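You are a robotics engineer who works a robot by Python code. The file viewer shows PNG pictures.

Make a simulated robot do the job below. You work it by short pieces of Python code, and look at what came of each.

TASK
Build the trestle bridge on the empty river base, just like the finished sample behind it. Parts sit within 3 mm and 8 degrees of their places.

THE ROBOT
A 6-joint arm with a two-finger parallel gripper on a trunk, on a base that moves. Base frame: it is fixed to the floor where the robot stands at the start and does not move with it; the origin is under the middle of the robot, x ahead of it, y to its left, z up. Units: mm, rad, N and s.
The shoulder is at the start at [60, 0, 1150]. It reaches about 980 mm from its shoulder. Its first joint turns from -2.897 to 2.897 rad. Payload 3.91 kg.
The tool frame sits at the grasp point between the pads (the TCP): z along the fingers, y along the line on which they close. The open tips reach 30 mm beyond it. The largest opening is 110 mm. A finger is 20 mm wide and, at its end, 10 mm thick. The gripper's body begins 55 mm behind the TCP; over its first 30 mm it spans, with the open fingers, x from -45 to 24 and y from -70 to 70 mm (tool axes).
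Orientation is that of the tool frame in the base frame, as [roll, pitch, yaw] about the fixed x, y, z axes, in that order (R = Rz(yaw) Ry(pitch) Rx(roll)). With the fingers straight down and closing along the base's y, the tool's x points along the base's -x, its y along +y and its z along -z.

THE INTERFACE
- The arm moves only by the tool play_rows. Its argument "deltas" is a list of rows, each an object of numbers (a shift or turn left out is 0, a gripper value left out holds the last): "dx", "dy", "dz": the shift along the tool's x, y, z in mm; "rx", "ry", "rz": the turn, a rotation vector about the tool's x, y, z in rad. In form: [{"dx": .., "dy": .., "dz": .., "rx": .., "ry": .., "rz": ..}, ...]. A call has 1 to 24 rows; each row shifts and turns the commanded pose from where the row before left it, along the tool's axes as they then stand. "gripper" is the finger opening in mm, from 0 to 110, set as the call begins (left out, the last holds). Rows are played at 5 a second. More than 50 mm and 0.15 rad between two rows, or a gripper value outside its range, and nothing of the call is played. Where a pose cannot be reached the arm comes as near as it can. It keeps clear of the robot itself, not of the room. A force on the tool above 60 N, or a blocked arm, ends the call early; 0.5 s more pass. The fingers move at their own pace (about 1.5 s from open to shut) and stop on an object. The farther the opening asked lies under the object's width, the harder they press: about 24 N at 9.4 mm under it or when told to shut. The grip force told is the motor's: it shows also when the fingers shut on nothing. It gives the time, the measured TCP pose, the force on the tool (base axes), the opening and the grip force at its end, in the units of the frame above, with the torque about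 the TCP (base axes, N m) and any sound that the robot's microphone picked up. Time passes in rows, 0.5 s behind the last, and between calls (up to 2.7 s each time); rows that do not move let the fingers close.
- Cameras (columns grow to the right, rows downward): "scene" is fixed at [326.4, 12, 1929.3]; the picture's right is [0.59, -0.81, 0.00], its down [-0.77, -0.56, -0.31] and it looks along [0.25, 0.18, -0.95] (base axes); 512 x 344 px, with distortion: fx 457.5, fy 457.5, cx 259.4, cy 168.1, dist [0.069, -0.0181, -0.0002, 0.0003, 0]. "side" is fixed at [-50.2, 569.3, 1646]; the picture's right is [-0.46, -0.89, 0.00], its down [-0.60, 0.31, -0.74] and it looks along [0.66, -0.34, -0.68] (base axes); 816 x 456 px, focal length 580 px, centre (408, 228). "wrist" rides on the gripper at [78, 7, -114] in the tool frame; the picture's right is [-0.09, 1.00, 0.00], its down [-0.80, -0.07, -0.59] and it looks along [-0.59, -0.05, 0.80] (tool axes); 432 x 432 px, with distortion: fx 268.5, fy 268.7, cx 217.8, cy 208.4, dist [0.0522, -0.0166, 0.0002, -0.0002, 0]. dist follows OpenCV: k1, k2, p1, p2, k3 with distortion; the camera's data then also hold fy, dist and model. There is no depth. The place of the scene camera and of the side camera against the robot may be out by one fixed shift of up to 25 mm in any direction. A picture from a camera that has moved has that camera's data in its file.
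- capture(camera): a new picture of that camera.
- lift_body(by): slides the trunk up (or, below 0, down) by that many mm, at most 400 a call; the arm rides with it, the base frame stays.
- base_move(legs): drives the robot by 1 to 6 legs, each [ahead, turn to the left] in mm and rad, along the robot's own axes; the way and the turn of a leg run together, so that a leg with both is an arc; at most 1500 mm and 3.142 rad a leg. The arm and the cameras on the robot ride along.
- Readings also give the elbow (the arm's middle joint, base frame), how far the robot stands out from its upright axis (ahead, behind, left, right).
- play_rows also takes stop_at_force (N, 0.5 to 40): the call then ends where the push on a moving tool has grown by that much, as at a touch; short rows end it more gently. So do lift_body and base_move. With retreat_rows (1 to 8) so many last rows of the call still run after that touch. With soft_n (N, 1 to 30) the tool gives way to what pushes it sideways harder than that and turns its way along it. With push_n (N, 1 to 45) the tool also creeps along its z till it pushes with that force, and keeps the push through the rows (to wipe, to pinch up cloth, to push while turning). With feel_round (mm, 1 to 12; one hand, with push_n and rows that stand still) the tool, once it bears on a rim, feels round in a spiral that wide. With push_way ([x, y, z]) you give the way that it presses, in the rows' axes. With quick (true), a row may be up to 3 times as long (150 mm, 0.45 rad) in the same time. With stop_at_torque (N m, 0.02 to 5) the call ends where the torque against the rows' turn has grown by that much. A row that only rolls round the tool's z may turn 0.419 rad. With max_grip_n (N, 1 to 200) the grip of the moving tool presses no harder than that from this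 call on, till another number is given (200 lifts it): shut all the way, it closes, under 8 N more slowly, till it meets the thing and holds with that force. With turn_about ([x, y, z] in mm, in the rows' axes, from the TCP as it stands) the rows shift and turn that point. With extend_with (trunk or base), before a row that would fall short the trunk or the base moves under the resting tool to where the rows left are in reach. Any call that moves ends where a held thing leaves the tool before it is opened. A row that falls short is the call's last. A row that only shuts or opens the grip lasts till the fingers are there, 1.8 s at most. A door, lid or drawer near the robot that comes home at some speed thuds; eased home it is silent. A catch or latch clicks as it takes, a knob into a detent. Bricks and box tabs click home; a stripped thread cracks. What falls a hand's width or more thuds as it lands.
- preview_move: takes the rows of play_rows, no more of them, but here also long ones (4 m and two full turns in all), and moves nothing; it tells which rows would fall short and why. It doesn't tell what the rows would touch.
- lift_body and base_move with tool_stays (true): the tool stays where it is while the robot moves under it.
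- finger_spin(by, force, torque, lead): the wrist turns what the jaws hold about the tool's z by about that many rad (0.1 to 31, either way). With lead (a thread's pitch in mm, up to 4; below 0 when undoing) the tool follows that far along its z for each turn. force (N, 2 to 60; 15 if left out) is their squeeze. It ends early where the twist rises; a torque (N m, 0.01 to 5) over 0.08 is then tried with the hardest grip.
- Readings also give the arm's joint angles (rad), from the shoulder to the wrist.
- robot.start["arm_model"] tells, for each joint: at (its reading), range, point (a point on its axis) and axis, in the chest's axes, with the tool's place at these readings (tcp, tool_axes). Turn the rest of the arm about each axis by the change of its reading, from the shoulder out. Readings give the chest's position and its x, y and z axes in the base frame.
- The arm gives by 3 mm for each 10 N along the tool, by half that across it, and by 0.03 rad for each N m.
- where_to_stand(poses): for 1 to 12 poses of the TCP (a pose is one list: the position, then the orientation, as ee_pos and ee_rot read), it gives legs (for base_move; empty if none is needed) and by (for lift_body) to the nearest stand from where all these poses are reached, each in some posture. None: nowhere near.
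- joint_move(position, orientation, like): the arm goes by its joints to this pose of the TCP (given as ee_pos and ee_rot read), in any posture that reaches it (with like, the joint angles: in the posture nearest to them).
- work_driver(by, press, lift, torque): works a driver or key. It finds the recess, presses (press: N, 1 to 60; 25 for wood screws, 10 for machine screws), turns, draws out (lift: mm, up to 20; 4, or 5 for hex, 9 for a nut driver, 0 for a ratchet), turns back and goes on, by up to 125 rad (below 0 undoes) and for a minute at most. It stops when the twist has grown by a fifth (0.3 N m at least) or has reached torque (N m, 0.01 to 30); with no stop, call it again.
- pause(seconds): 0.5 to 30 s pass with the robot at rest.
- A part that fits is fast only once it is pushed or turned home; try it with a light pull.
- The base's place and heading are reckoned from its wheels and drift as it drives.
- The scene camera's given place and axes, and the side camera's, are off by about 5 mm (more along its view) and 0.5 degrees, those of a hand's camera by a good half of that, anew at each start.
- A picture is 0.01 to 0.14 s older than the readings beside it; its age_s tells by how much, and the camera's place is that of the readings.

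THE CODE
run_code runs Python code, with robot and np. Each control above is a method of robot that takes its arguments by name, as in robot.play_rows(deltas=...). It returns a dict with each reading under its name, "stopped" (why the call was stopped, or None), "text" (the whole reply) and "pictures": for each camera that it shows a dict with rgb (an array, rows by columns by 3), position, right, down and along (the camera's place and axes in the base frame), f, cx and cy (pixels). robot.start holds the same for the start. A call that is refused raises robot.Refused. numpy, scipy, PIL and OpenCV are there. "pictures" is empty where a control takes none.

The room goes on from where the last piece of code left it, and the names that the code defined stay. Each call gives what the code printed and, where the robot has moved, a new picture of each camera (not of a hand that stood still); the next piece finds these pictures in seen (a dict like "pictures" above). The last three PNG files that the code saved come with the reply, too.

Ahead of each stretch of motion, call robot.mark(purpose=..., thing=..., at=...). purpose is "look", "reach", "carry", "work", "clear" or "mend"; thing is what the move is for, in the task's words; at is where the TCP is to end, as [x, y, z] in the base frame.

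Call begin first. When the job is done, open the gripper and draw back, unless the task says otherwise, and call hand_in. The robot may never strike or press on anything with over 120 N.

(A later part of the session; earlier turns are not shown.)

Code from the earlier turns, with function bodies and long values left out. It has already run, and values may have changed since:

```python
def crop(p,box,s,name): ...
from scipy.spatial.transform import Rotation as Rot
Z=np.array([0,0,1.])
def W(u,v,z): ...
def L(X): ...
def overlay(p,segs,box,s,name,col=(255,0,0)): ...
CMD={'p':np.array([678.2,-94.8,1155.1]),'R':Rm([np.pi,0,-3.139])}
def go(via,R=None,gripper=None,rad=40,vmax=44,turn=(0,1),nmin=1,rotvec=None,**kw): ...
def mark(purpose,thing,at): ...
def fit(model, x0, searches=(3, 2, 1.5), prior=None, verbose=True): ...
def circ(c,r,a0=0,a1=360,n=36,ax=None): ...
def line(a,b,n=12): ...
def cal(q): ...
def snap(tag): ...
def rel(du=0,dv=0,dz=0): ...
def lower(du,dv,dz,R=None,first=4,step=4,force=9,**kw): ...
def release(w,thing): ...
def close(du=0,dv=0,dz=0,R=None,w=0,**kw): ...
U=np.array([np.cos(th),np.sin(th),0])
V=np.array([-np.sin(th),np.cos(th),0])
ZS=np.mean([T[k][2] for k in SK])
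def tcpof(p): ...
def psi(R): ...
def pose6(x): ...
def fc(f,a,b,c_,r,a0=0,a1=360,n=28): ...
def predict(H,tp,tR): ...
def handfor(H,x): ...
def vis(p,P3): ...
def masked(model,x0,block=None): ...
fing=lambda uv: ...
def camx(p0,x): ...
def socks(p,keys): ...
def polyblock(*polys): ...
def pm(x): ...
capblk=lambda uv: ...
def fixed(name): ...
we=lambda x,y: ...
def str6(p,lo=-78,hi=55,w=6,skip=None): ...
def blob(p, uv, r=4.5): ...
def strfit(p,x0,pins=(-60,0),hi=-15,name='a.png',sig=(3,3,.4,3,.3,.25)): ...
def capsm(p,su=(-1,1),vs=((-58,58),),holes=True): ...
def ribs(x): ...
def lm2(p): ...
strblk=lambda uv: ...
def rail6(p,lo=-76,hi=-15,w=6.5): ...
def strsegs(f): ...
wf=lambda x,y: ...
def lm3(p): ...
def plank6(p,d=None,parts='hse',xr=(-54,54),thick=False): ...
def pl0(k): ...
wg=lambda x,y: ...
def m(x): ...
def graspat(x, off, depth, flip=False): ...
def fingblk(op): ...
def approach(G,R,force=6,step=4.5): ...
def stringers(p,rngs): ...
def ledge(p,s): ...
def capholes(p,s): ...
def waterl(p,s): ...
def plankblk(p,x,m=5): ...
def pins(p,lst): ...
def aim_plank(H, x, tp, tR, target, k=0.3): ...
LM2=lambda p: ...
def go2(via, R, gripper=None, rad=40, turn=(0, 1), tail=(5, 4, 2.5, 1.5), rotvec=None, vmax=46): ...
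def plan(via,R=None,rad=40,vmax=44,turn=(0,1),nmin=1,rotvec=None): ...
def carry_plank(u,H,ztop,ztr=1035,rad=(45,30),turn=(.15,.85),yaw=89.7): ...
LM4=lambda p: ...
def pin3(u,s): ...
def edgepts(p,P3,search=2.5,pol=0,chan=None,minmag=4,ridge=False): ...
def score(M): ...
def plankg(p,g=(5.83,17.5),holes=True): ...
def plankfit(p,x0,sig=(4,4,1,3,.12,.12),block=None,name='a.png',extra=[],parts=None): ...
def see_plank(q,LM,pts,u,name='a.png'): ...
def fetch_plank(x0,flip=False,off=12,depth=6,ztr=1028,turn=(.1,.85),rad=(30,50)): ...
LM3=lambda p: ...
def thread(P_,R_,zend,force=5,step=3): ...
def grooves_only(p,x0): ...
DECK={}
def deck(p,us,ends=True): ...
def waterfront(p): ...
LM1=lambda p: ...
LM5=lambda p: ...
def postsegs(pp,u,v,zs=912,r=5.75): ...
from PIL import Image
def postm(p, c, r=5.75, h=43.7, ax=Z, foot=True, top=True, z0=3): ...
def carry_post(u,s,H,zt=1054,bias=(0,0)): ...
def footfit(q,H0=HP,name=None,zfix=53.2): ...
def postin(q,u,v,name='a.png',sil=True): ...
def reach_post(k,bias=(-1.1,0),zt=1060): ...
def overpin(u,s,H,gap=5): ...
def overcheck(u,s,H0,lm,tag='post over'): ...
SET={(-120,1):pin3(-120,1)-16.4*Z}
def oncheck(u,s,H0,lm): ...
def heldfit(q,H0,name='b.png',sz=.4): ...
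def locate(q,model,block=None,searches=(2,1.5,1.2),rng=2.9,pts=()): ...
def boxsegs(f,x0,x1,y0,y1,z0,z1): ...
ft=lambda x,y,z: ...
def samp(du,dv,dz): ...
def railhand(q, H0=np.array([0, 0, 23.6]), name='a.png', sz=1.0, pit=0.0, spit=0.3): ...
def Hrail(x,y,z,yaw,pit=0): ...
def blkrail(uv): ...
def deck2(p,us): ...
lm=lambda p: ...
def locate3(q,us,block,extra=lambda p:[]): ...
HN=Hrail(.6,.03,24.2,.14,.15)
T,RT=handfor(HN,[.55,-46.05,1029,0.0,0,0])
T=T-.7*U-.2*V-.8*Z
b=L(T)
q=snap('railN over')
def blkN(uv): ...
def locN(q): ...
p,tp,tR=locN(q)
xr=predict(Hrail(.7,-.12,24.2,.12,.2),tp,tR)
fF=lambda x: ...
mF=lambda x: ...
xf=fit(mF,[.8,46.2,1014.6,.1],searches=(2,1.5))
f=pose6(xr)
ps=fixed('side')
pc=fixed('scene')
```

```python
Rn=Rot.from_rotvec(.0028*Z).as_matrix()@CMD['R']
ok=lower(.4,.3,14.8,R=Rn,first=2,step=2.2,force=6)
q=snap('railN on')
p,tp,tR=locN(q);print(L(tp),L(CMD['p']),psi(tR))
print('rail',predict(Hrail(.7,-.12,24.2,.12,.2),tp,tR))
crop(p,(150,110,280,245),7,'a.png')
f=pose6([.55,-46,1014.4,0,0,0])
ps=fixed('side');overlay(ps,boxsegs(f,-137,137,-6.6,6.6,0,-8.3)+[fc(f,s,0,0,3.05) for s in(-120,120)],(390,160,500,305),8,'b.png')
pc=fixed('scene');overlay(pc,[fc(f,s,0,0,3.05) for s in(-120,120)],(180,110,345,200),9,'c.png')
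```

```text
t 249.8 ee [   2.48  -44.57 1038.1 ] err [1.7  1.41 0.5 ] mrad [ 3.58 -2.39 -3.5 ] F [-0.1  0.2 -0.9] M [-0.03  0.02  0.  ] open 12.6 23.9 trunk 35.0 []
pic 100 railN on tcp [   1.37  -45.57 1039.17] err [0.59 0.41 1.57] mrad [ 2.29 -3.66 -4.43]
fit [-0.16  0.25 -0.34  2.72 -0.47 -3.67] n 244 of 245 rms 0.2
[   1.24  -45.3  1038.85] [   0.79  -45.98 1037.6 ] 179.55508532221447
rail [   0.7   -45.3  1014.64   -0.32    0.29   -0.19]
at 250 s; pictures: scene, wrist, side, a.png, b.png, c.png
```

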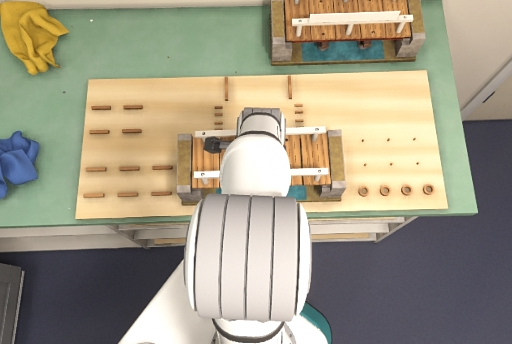

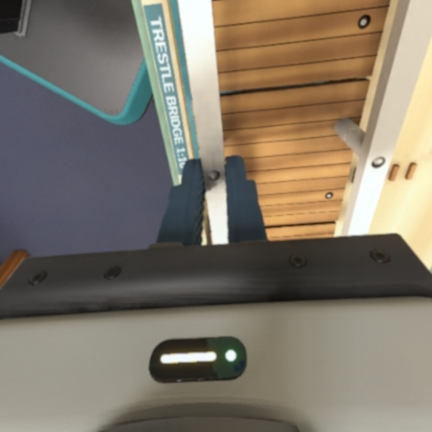

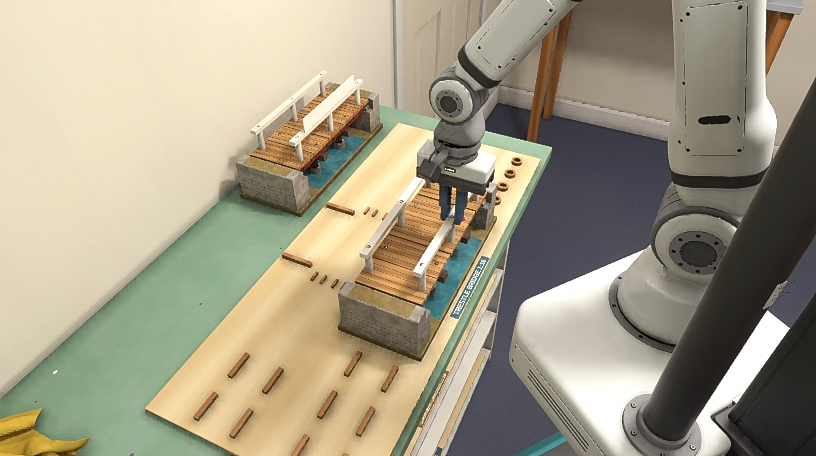

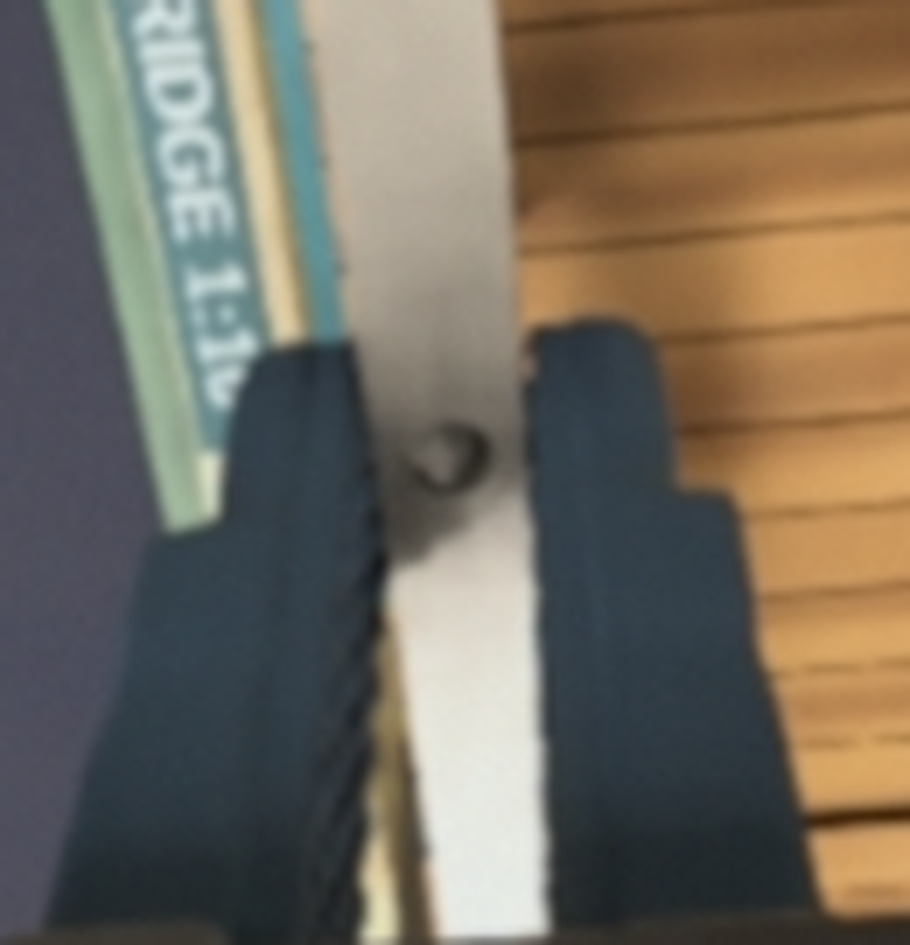

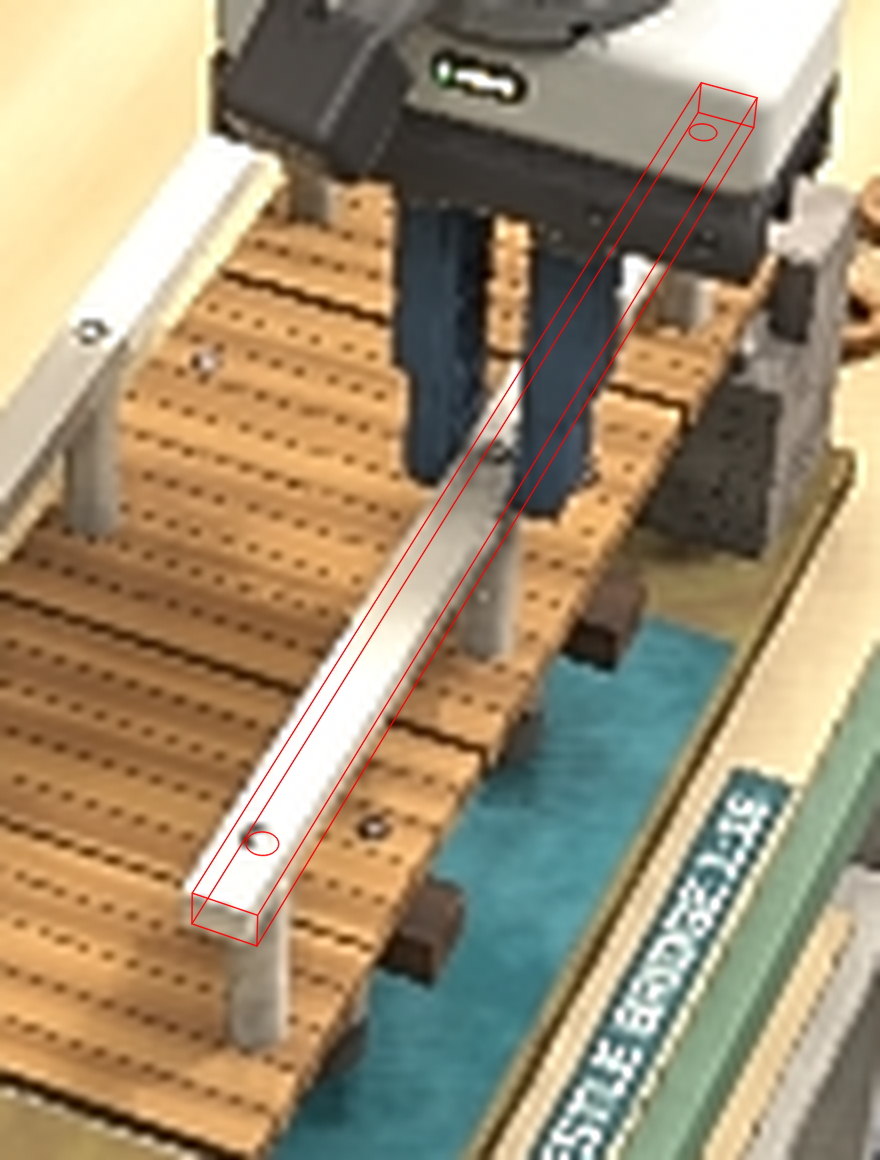

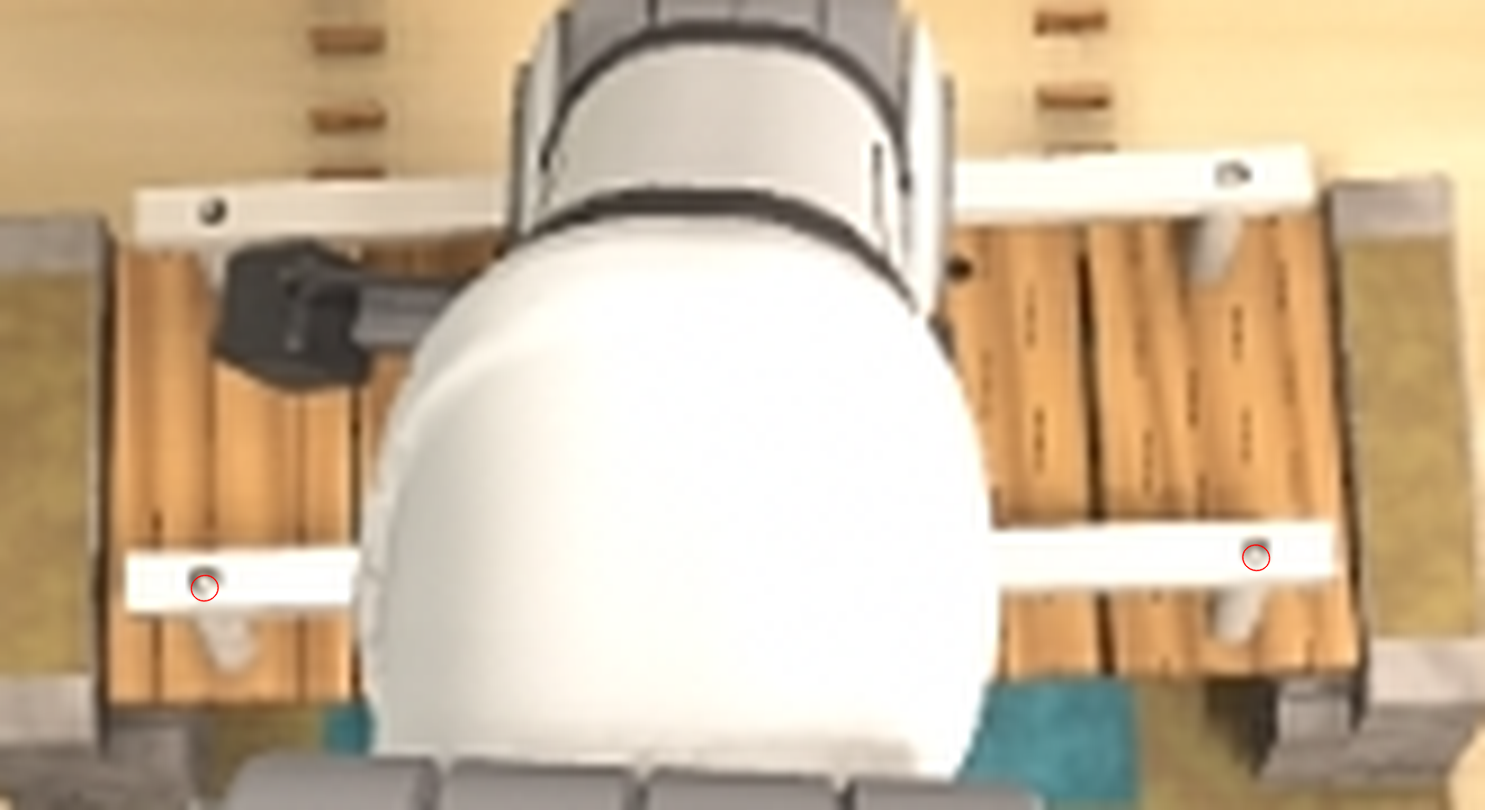

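```python
release(30,'rail')
E=W(-70,-35,1230);mark('clear','rail',E)
ok=go([rel(0,0,60),E],CMD['R'],rad=30,vmax=36)
q=snap('final');p=cal(q)
crop(p,(60,0,380,250),4.5,'a.png')
ps=fixed('side');crop(ps,(230,60,520,360),4.5,'b.png')
pc=fixed('scene');crop(pc,(170,0,440,220),5.5,'c.png')
```

```text
t 250.5 ee [   1.63  -46.31 1038.4 ] err [ 0.84 -0.33  0.8 ] mrad [ 4.58 -2.39 -3.5 ] F [-0.93  0.6  -1.2 ] M [-0.01 -0.02  0.  ] open 30.2 0.1 trunk 35.0 ['mean force: [0.05, -0.08, 0.09]']
t 252.7 ee [ -69.47  -36.87 1228.4 ] err [ 0.53 -1.87 -1.6 ] mrad [ 4.58 -2.39 -3.5 ] F [-0.23 -0.46  0.4 ] M [0. 0. 0.] open 30.2 0.1 trunk 35.0 []
pic 101 final tcp [ -70.83  -35.71 1232.24] err [-0.83 -0.71  2.24] mrad [ 4.48 -3.37 -3.34]
at 253 s; pictures: scene, wrist, side, a.png, b.png, c.png
```

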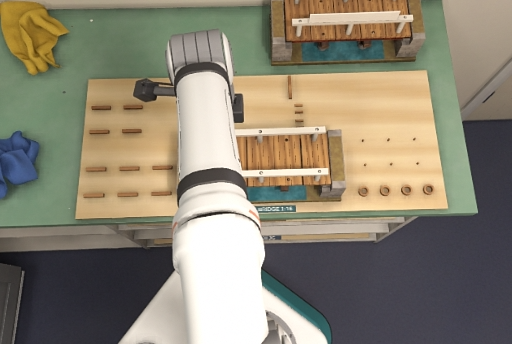

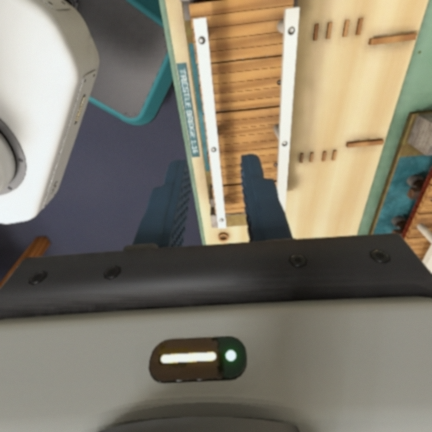

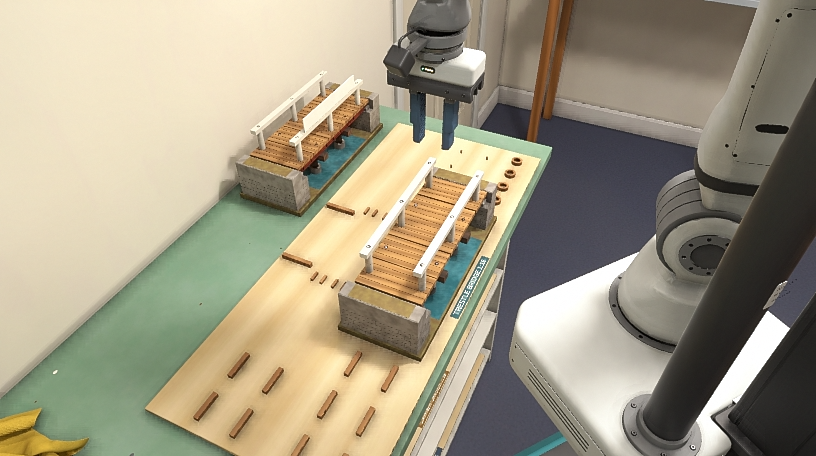

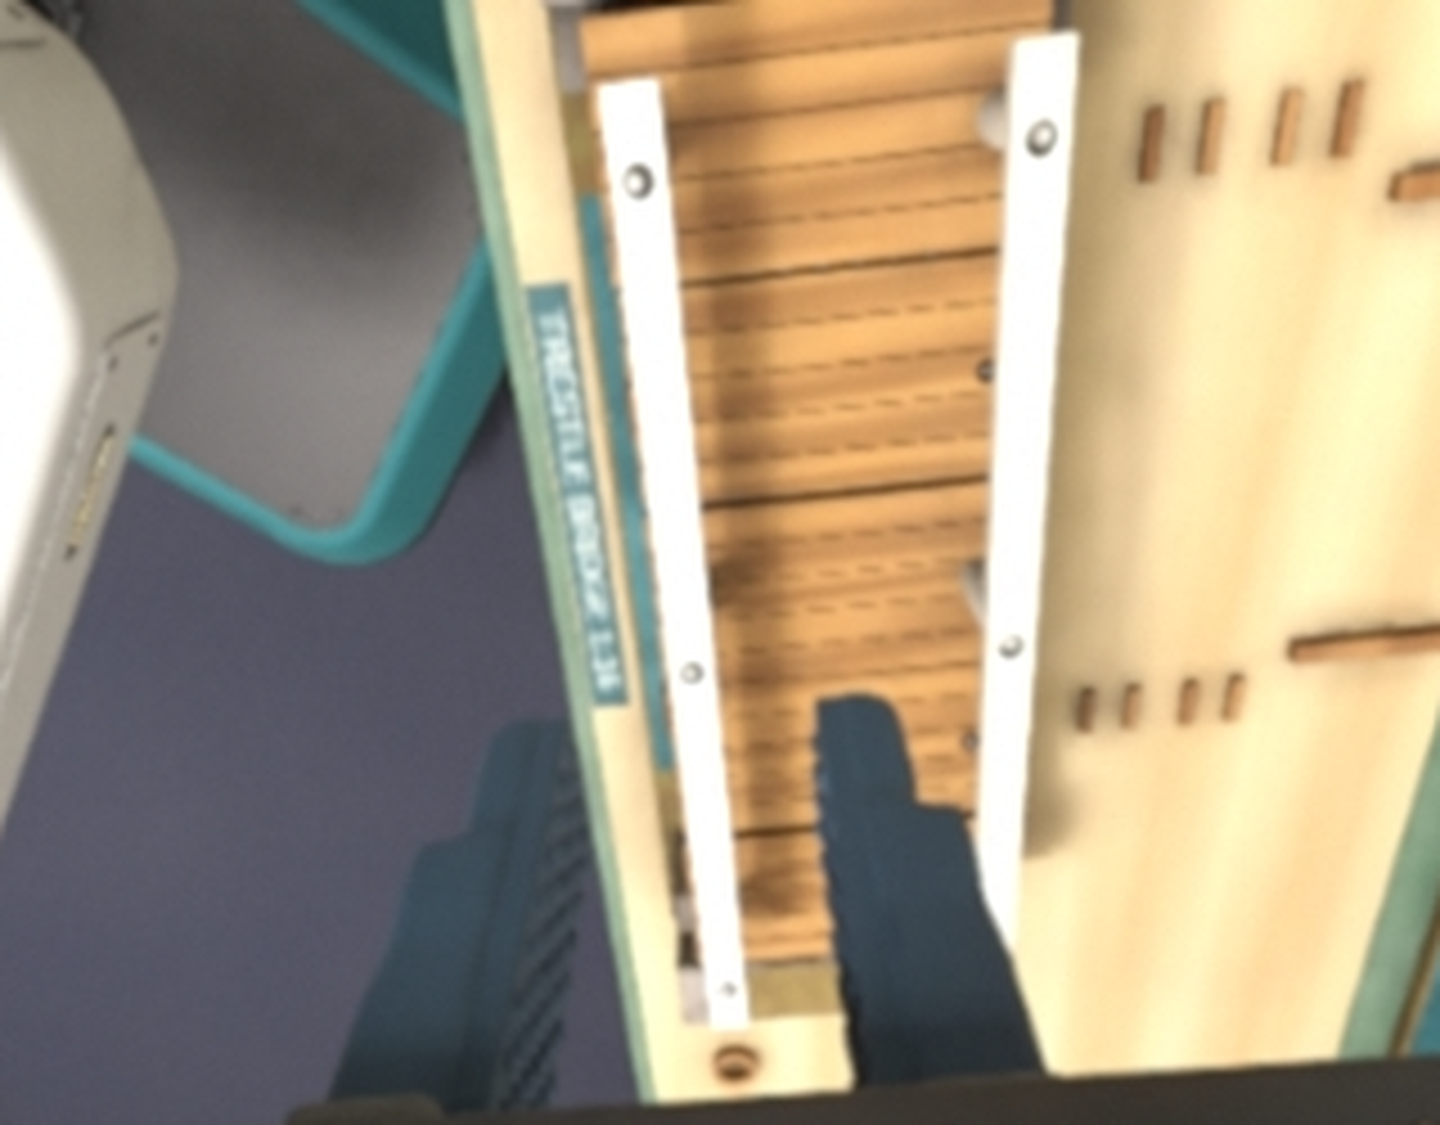

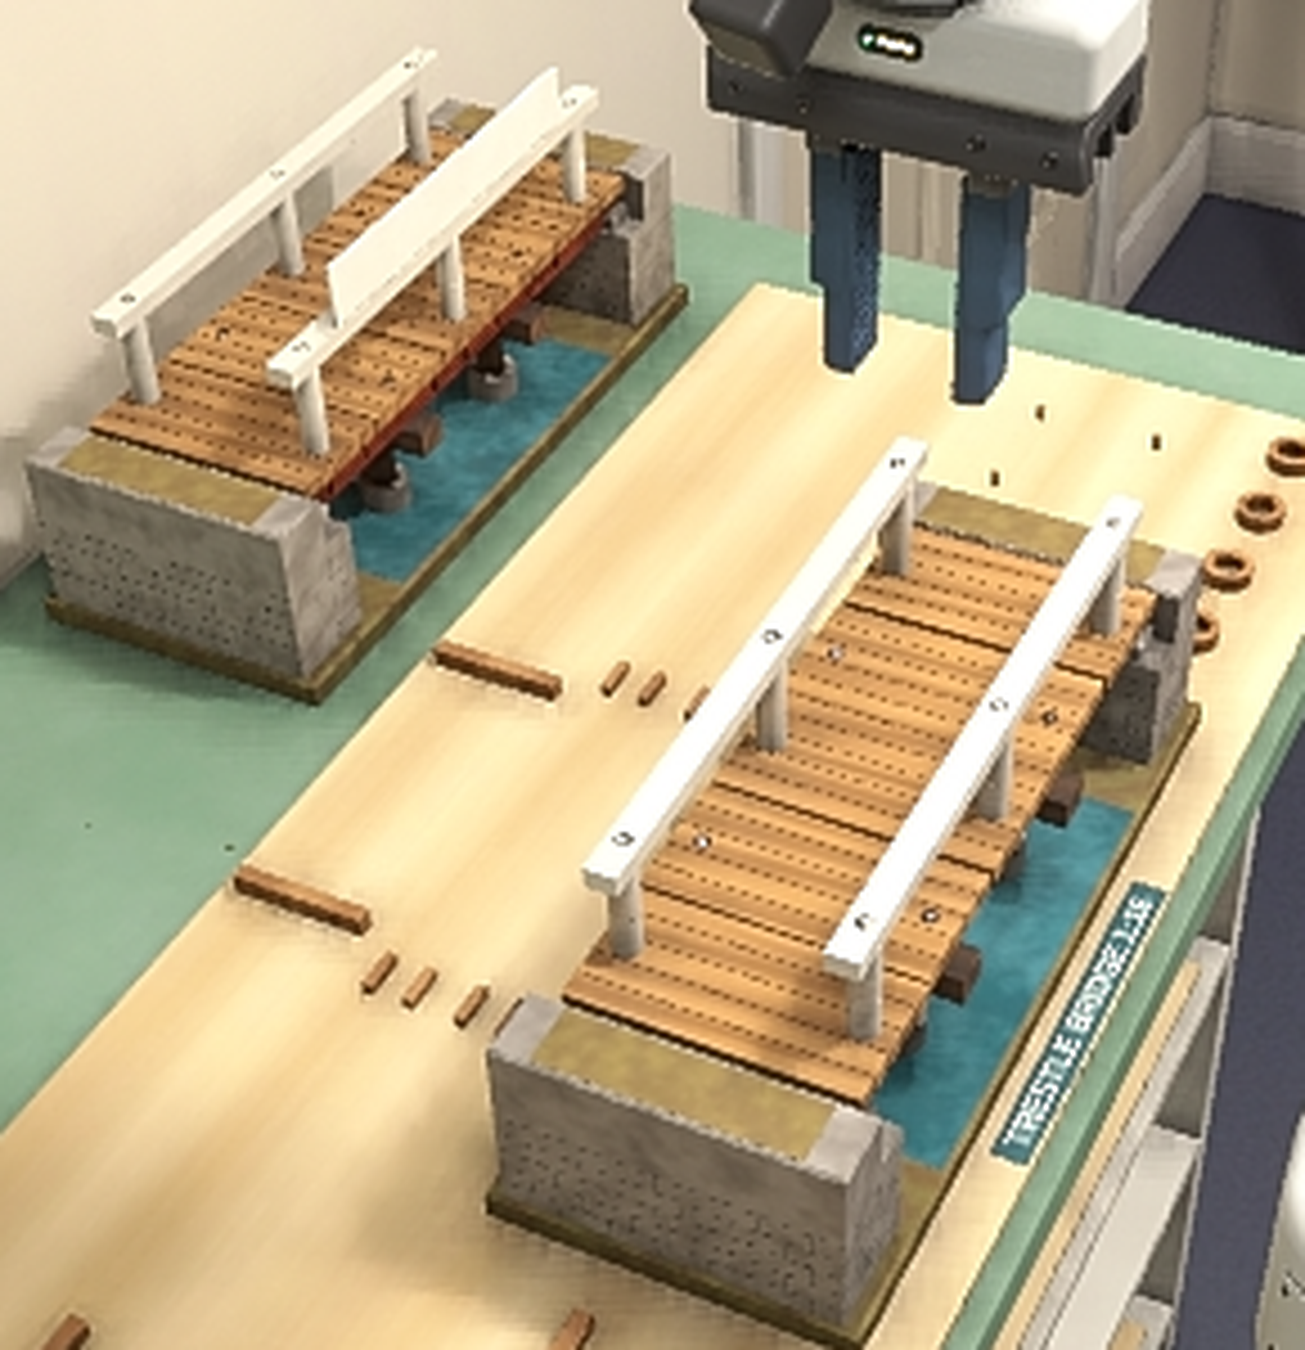

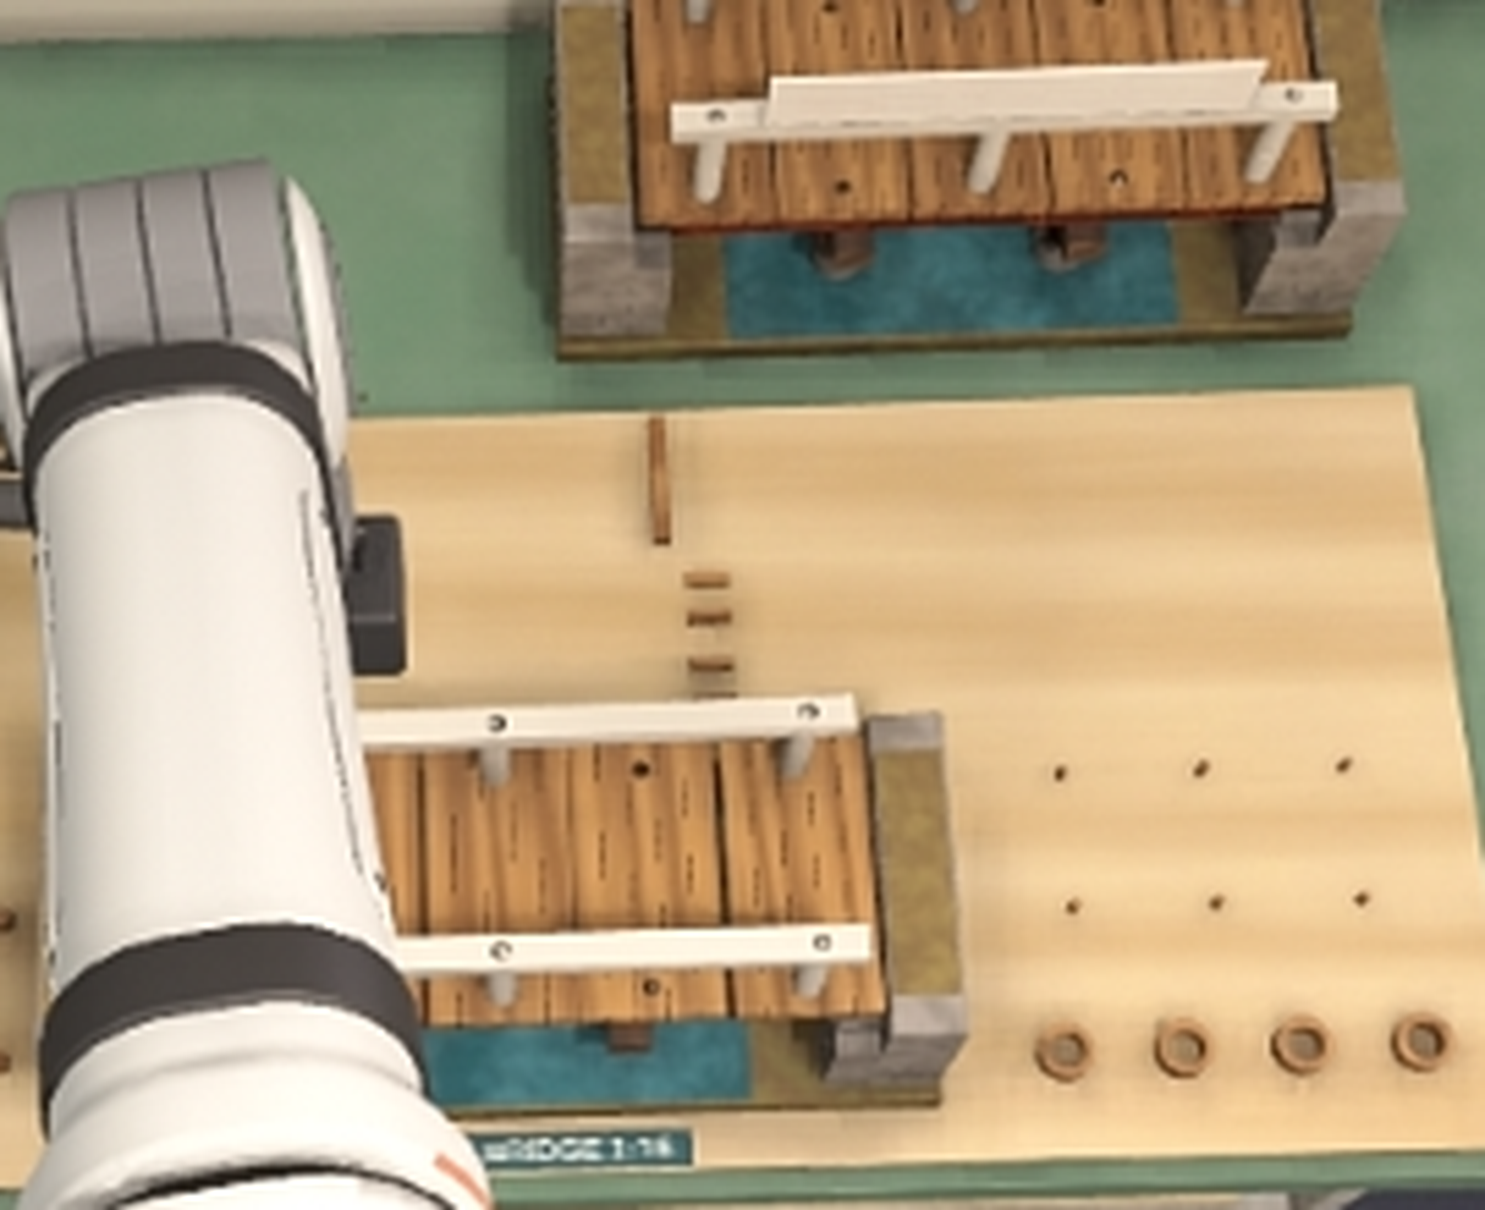

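```python
p0=cal(q);edgepts(p0,circ(W(0,0,ZS),5))
def blkF(uv):return fingblk(30)(uv)|((uv[:,0]>238)&(uv[:,0]<238+20+(uv[:,1]-150)*.5)&(uv[:,1]>152))
def mdl(x):
    p=camx(p0,x);M=[]
    for u in(-120,-60,0):
        f=pose6(DECK[u]);M+=[(p,line(f(-32,y,0),f(36,y,0),14),dict(ridge=True)) for y in(5.9,17.62,-5.9,-17.62)]
    return M+[(p,line(W(-100,-72.47,882.13),W(100,-72.47,882.13),40),dict(chan=[1,0,-1],minmag=12))]
mm=masked(mdl,np.zeros(6),blkF)
x=fit(mm,np.full(6,.1),searches=(2,1.5),prior=lambda x:np.r_[x[:3]/.8,x[3:5]/.5,x[5]/1.2]*.25);pw=camx(p0,x)
def railall(x,cams):
    f=pose6([x[0],x[1],x[2],x[3],0,x[4]]);M=[]
    for c,lo,hi in cams:
        M+=[(c,line(f(lo,s*6.6,0),f(hi,s*6.6,0),40),dict(chan=[0,0,1],minmag=5)) for s in(1,-1)]
        M+=[(c,line(f(-137,-5,0),f(-137,5,0),8),dict(chan=[0,0,1],minmag=5))] if lo<-100 else []
    return M
for v,hi in((46,40),(-46,125)):
    x0=np.array([.7,v,1014.5,0,0]);x=fit(lambda x:railall(x,[(pw,-130,hi)]),x0,searches=(2,1.5),prior=lambda x:.3*(x-x0)/np.array([5,5,1,5,.3]))
segs=[]
for v in(46,-46):
    f=pose6([0,v,1014.4,0,0,0]);segs+=[fc(f,s,0,0,3.05) for s in(-120,0,120)]+boxsegs(f,-137,137,-6.6,6.6,0,-8.4)[:1]
segs+=[(circ(W(u,v,962),6),(0,0,255)) for u in(-120,0,120) for v in(46,-46)]
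overlay(ps,segs,(335,145,505,320),7,'a.png');overlay(pw,segs,(160,0,330,245),5,'b.png')
Image.fromarray(pc['rgb']).resize((1536,1032),Image.LANCZOS).save('c.png')
```

```text
fit [ 0.72 -0.39 -0.51  0.    0.05 -2.22] n 198 of 208 rms 0.19
fit [  -0.76   40.83 1038.87    0.39    0.04] n 93 of 88 rms 0.77
fit [  -1.35  -44.82 1030.46   -0.15   -0.05] n 93 of 88 rms 0.53
at 253 s; pictures: a.png, b.png, c.png
```

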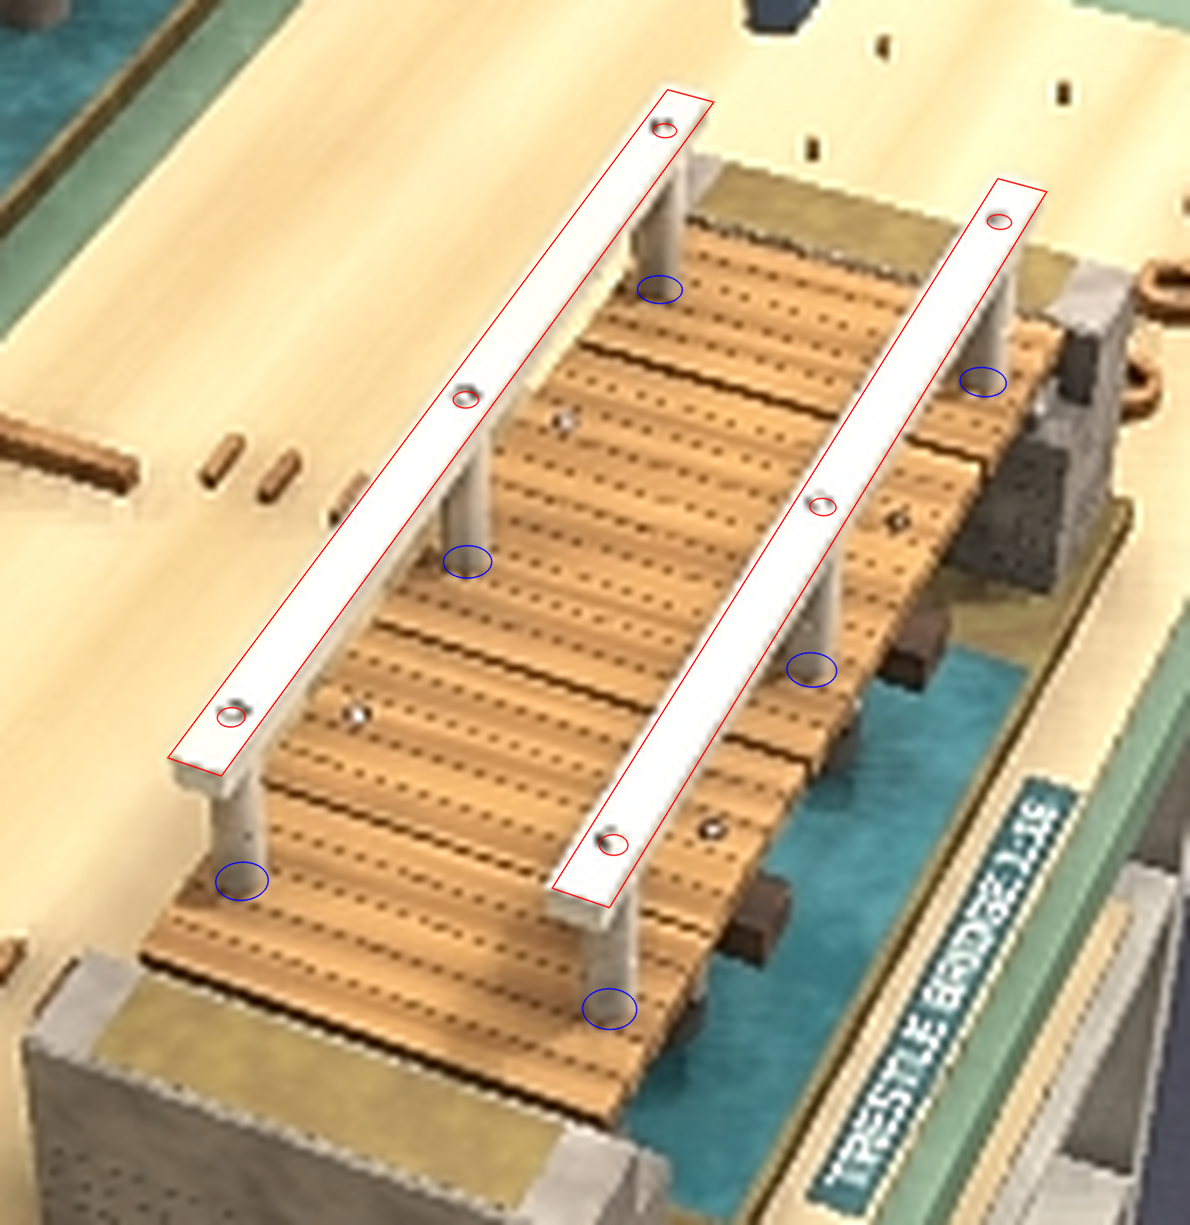

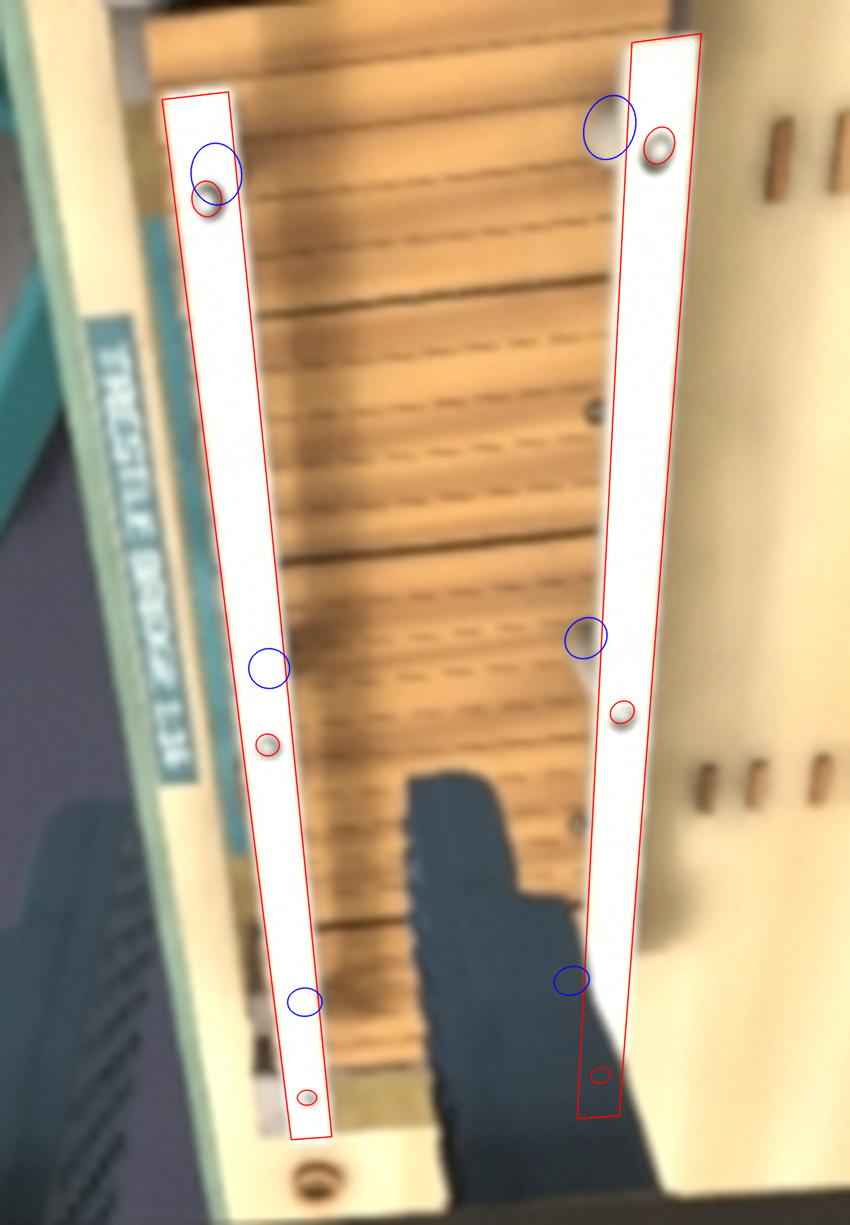

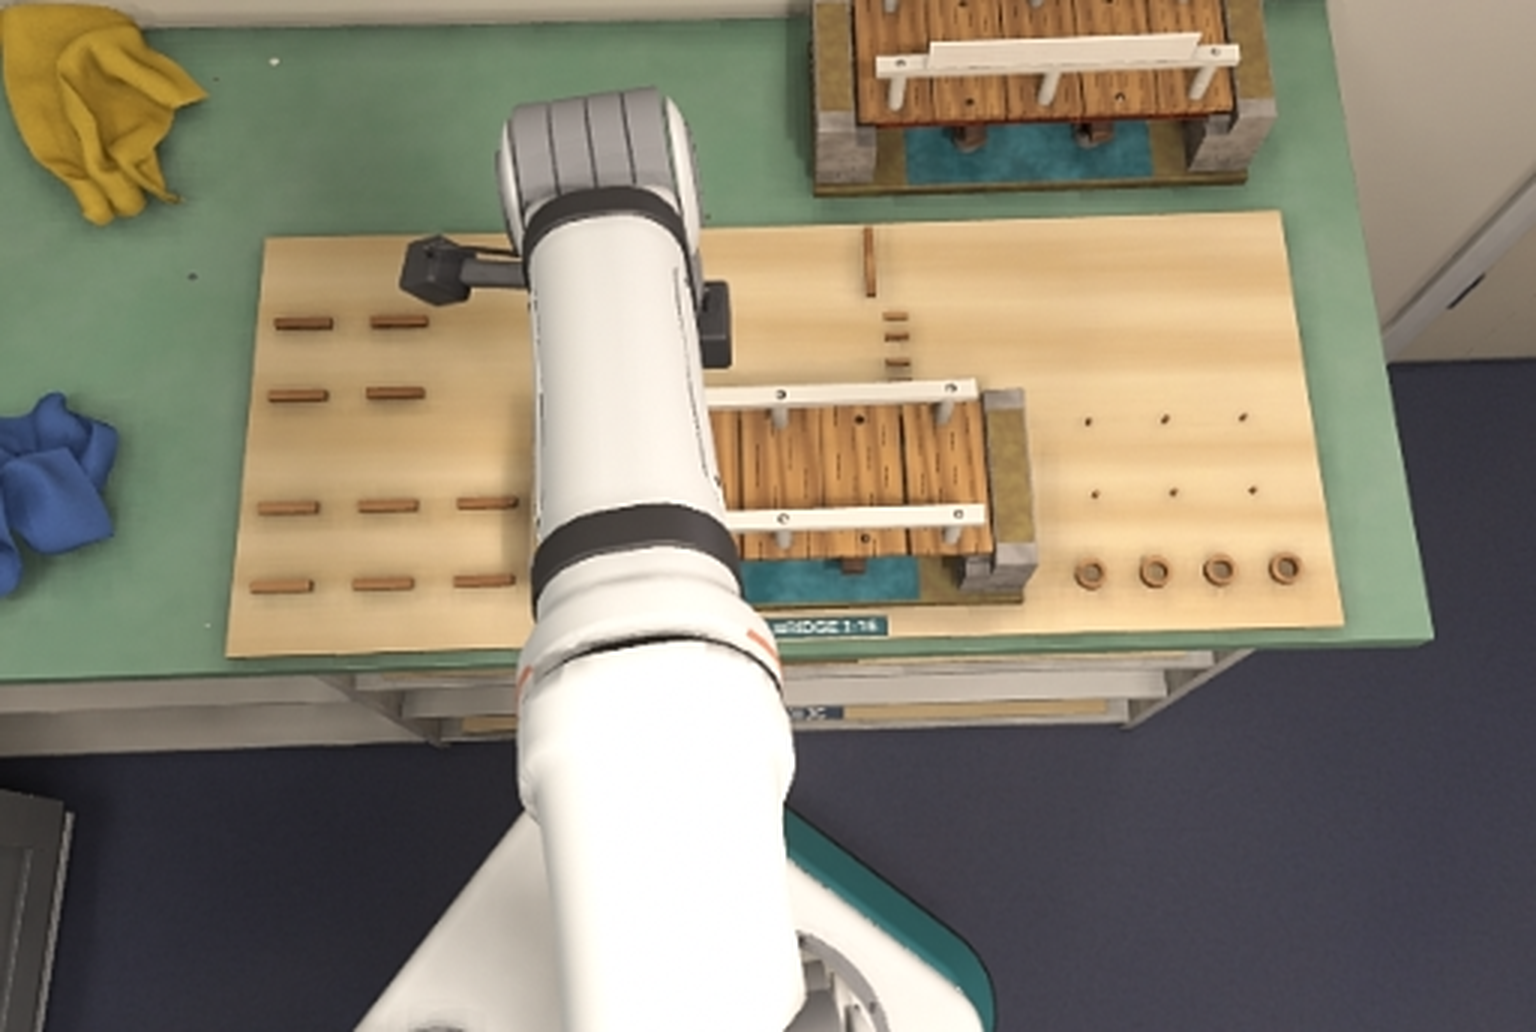

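Request:
hand_in()

```text
Handed in.
```

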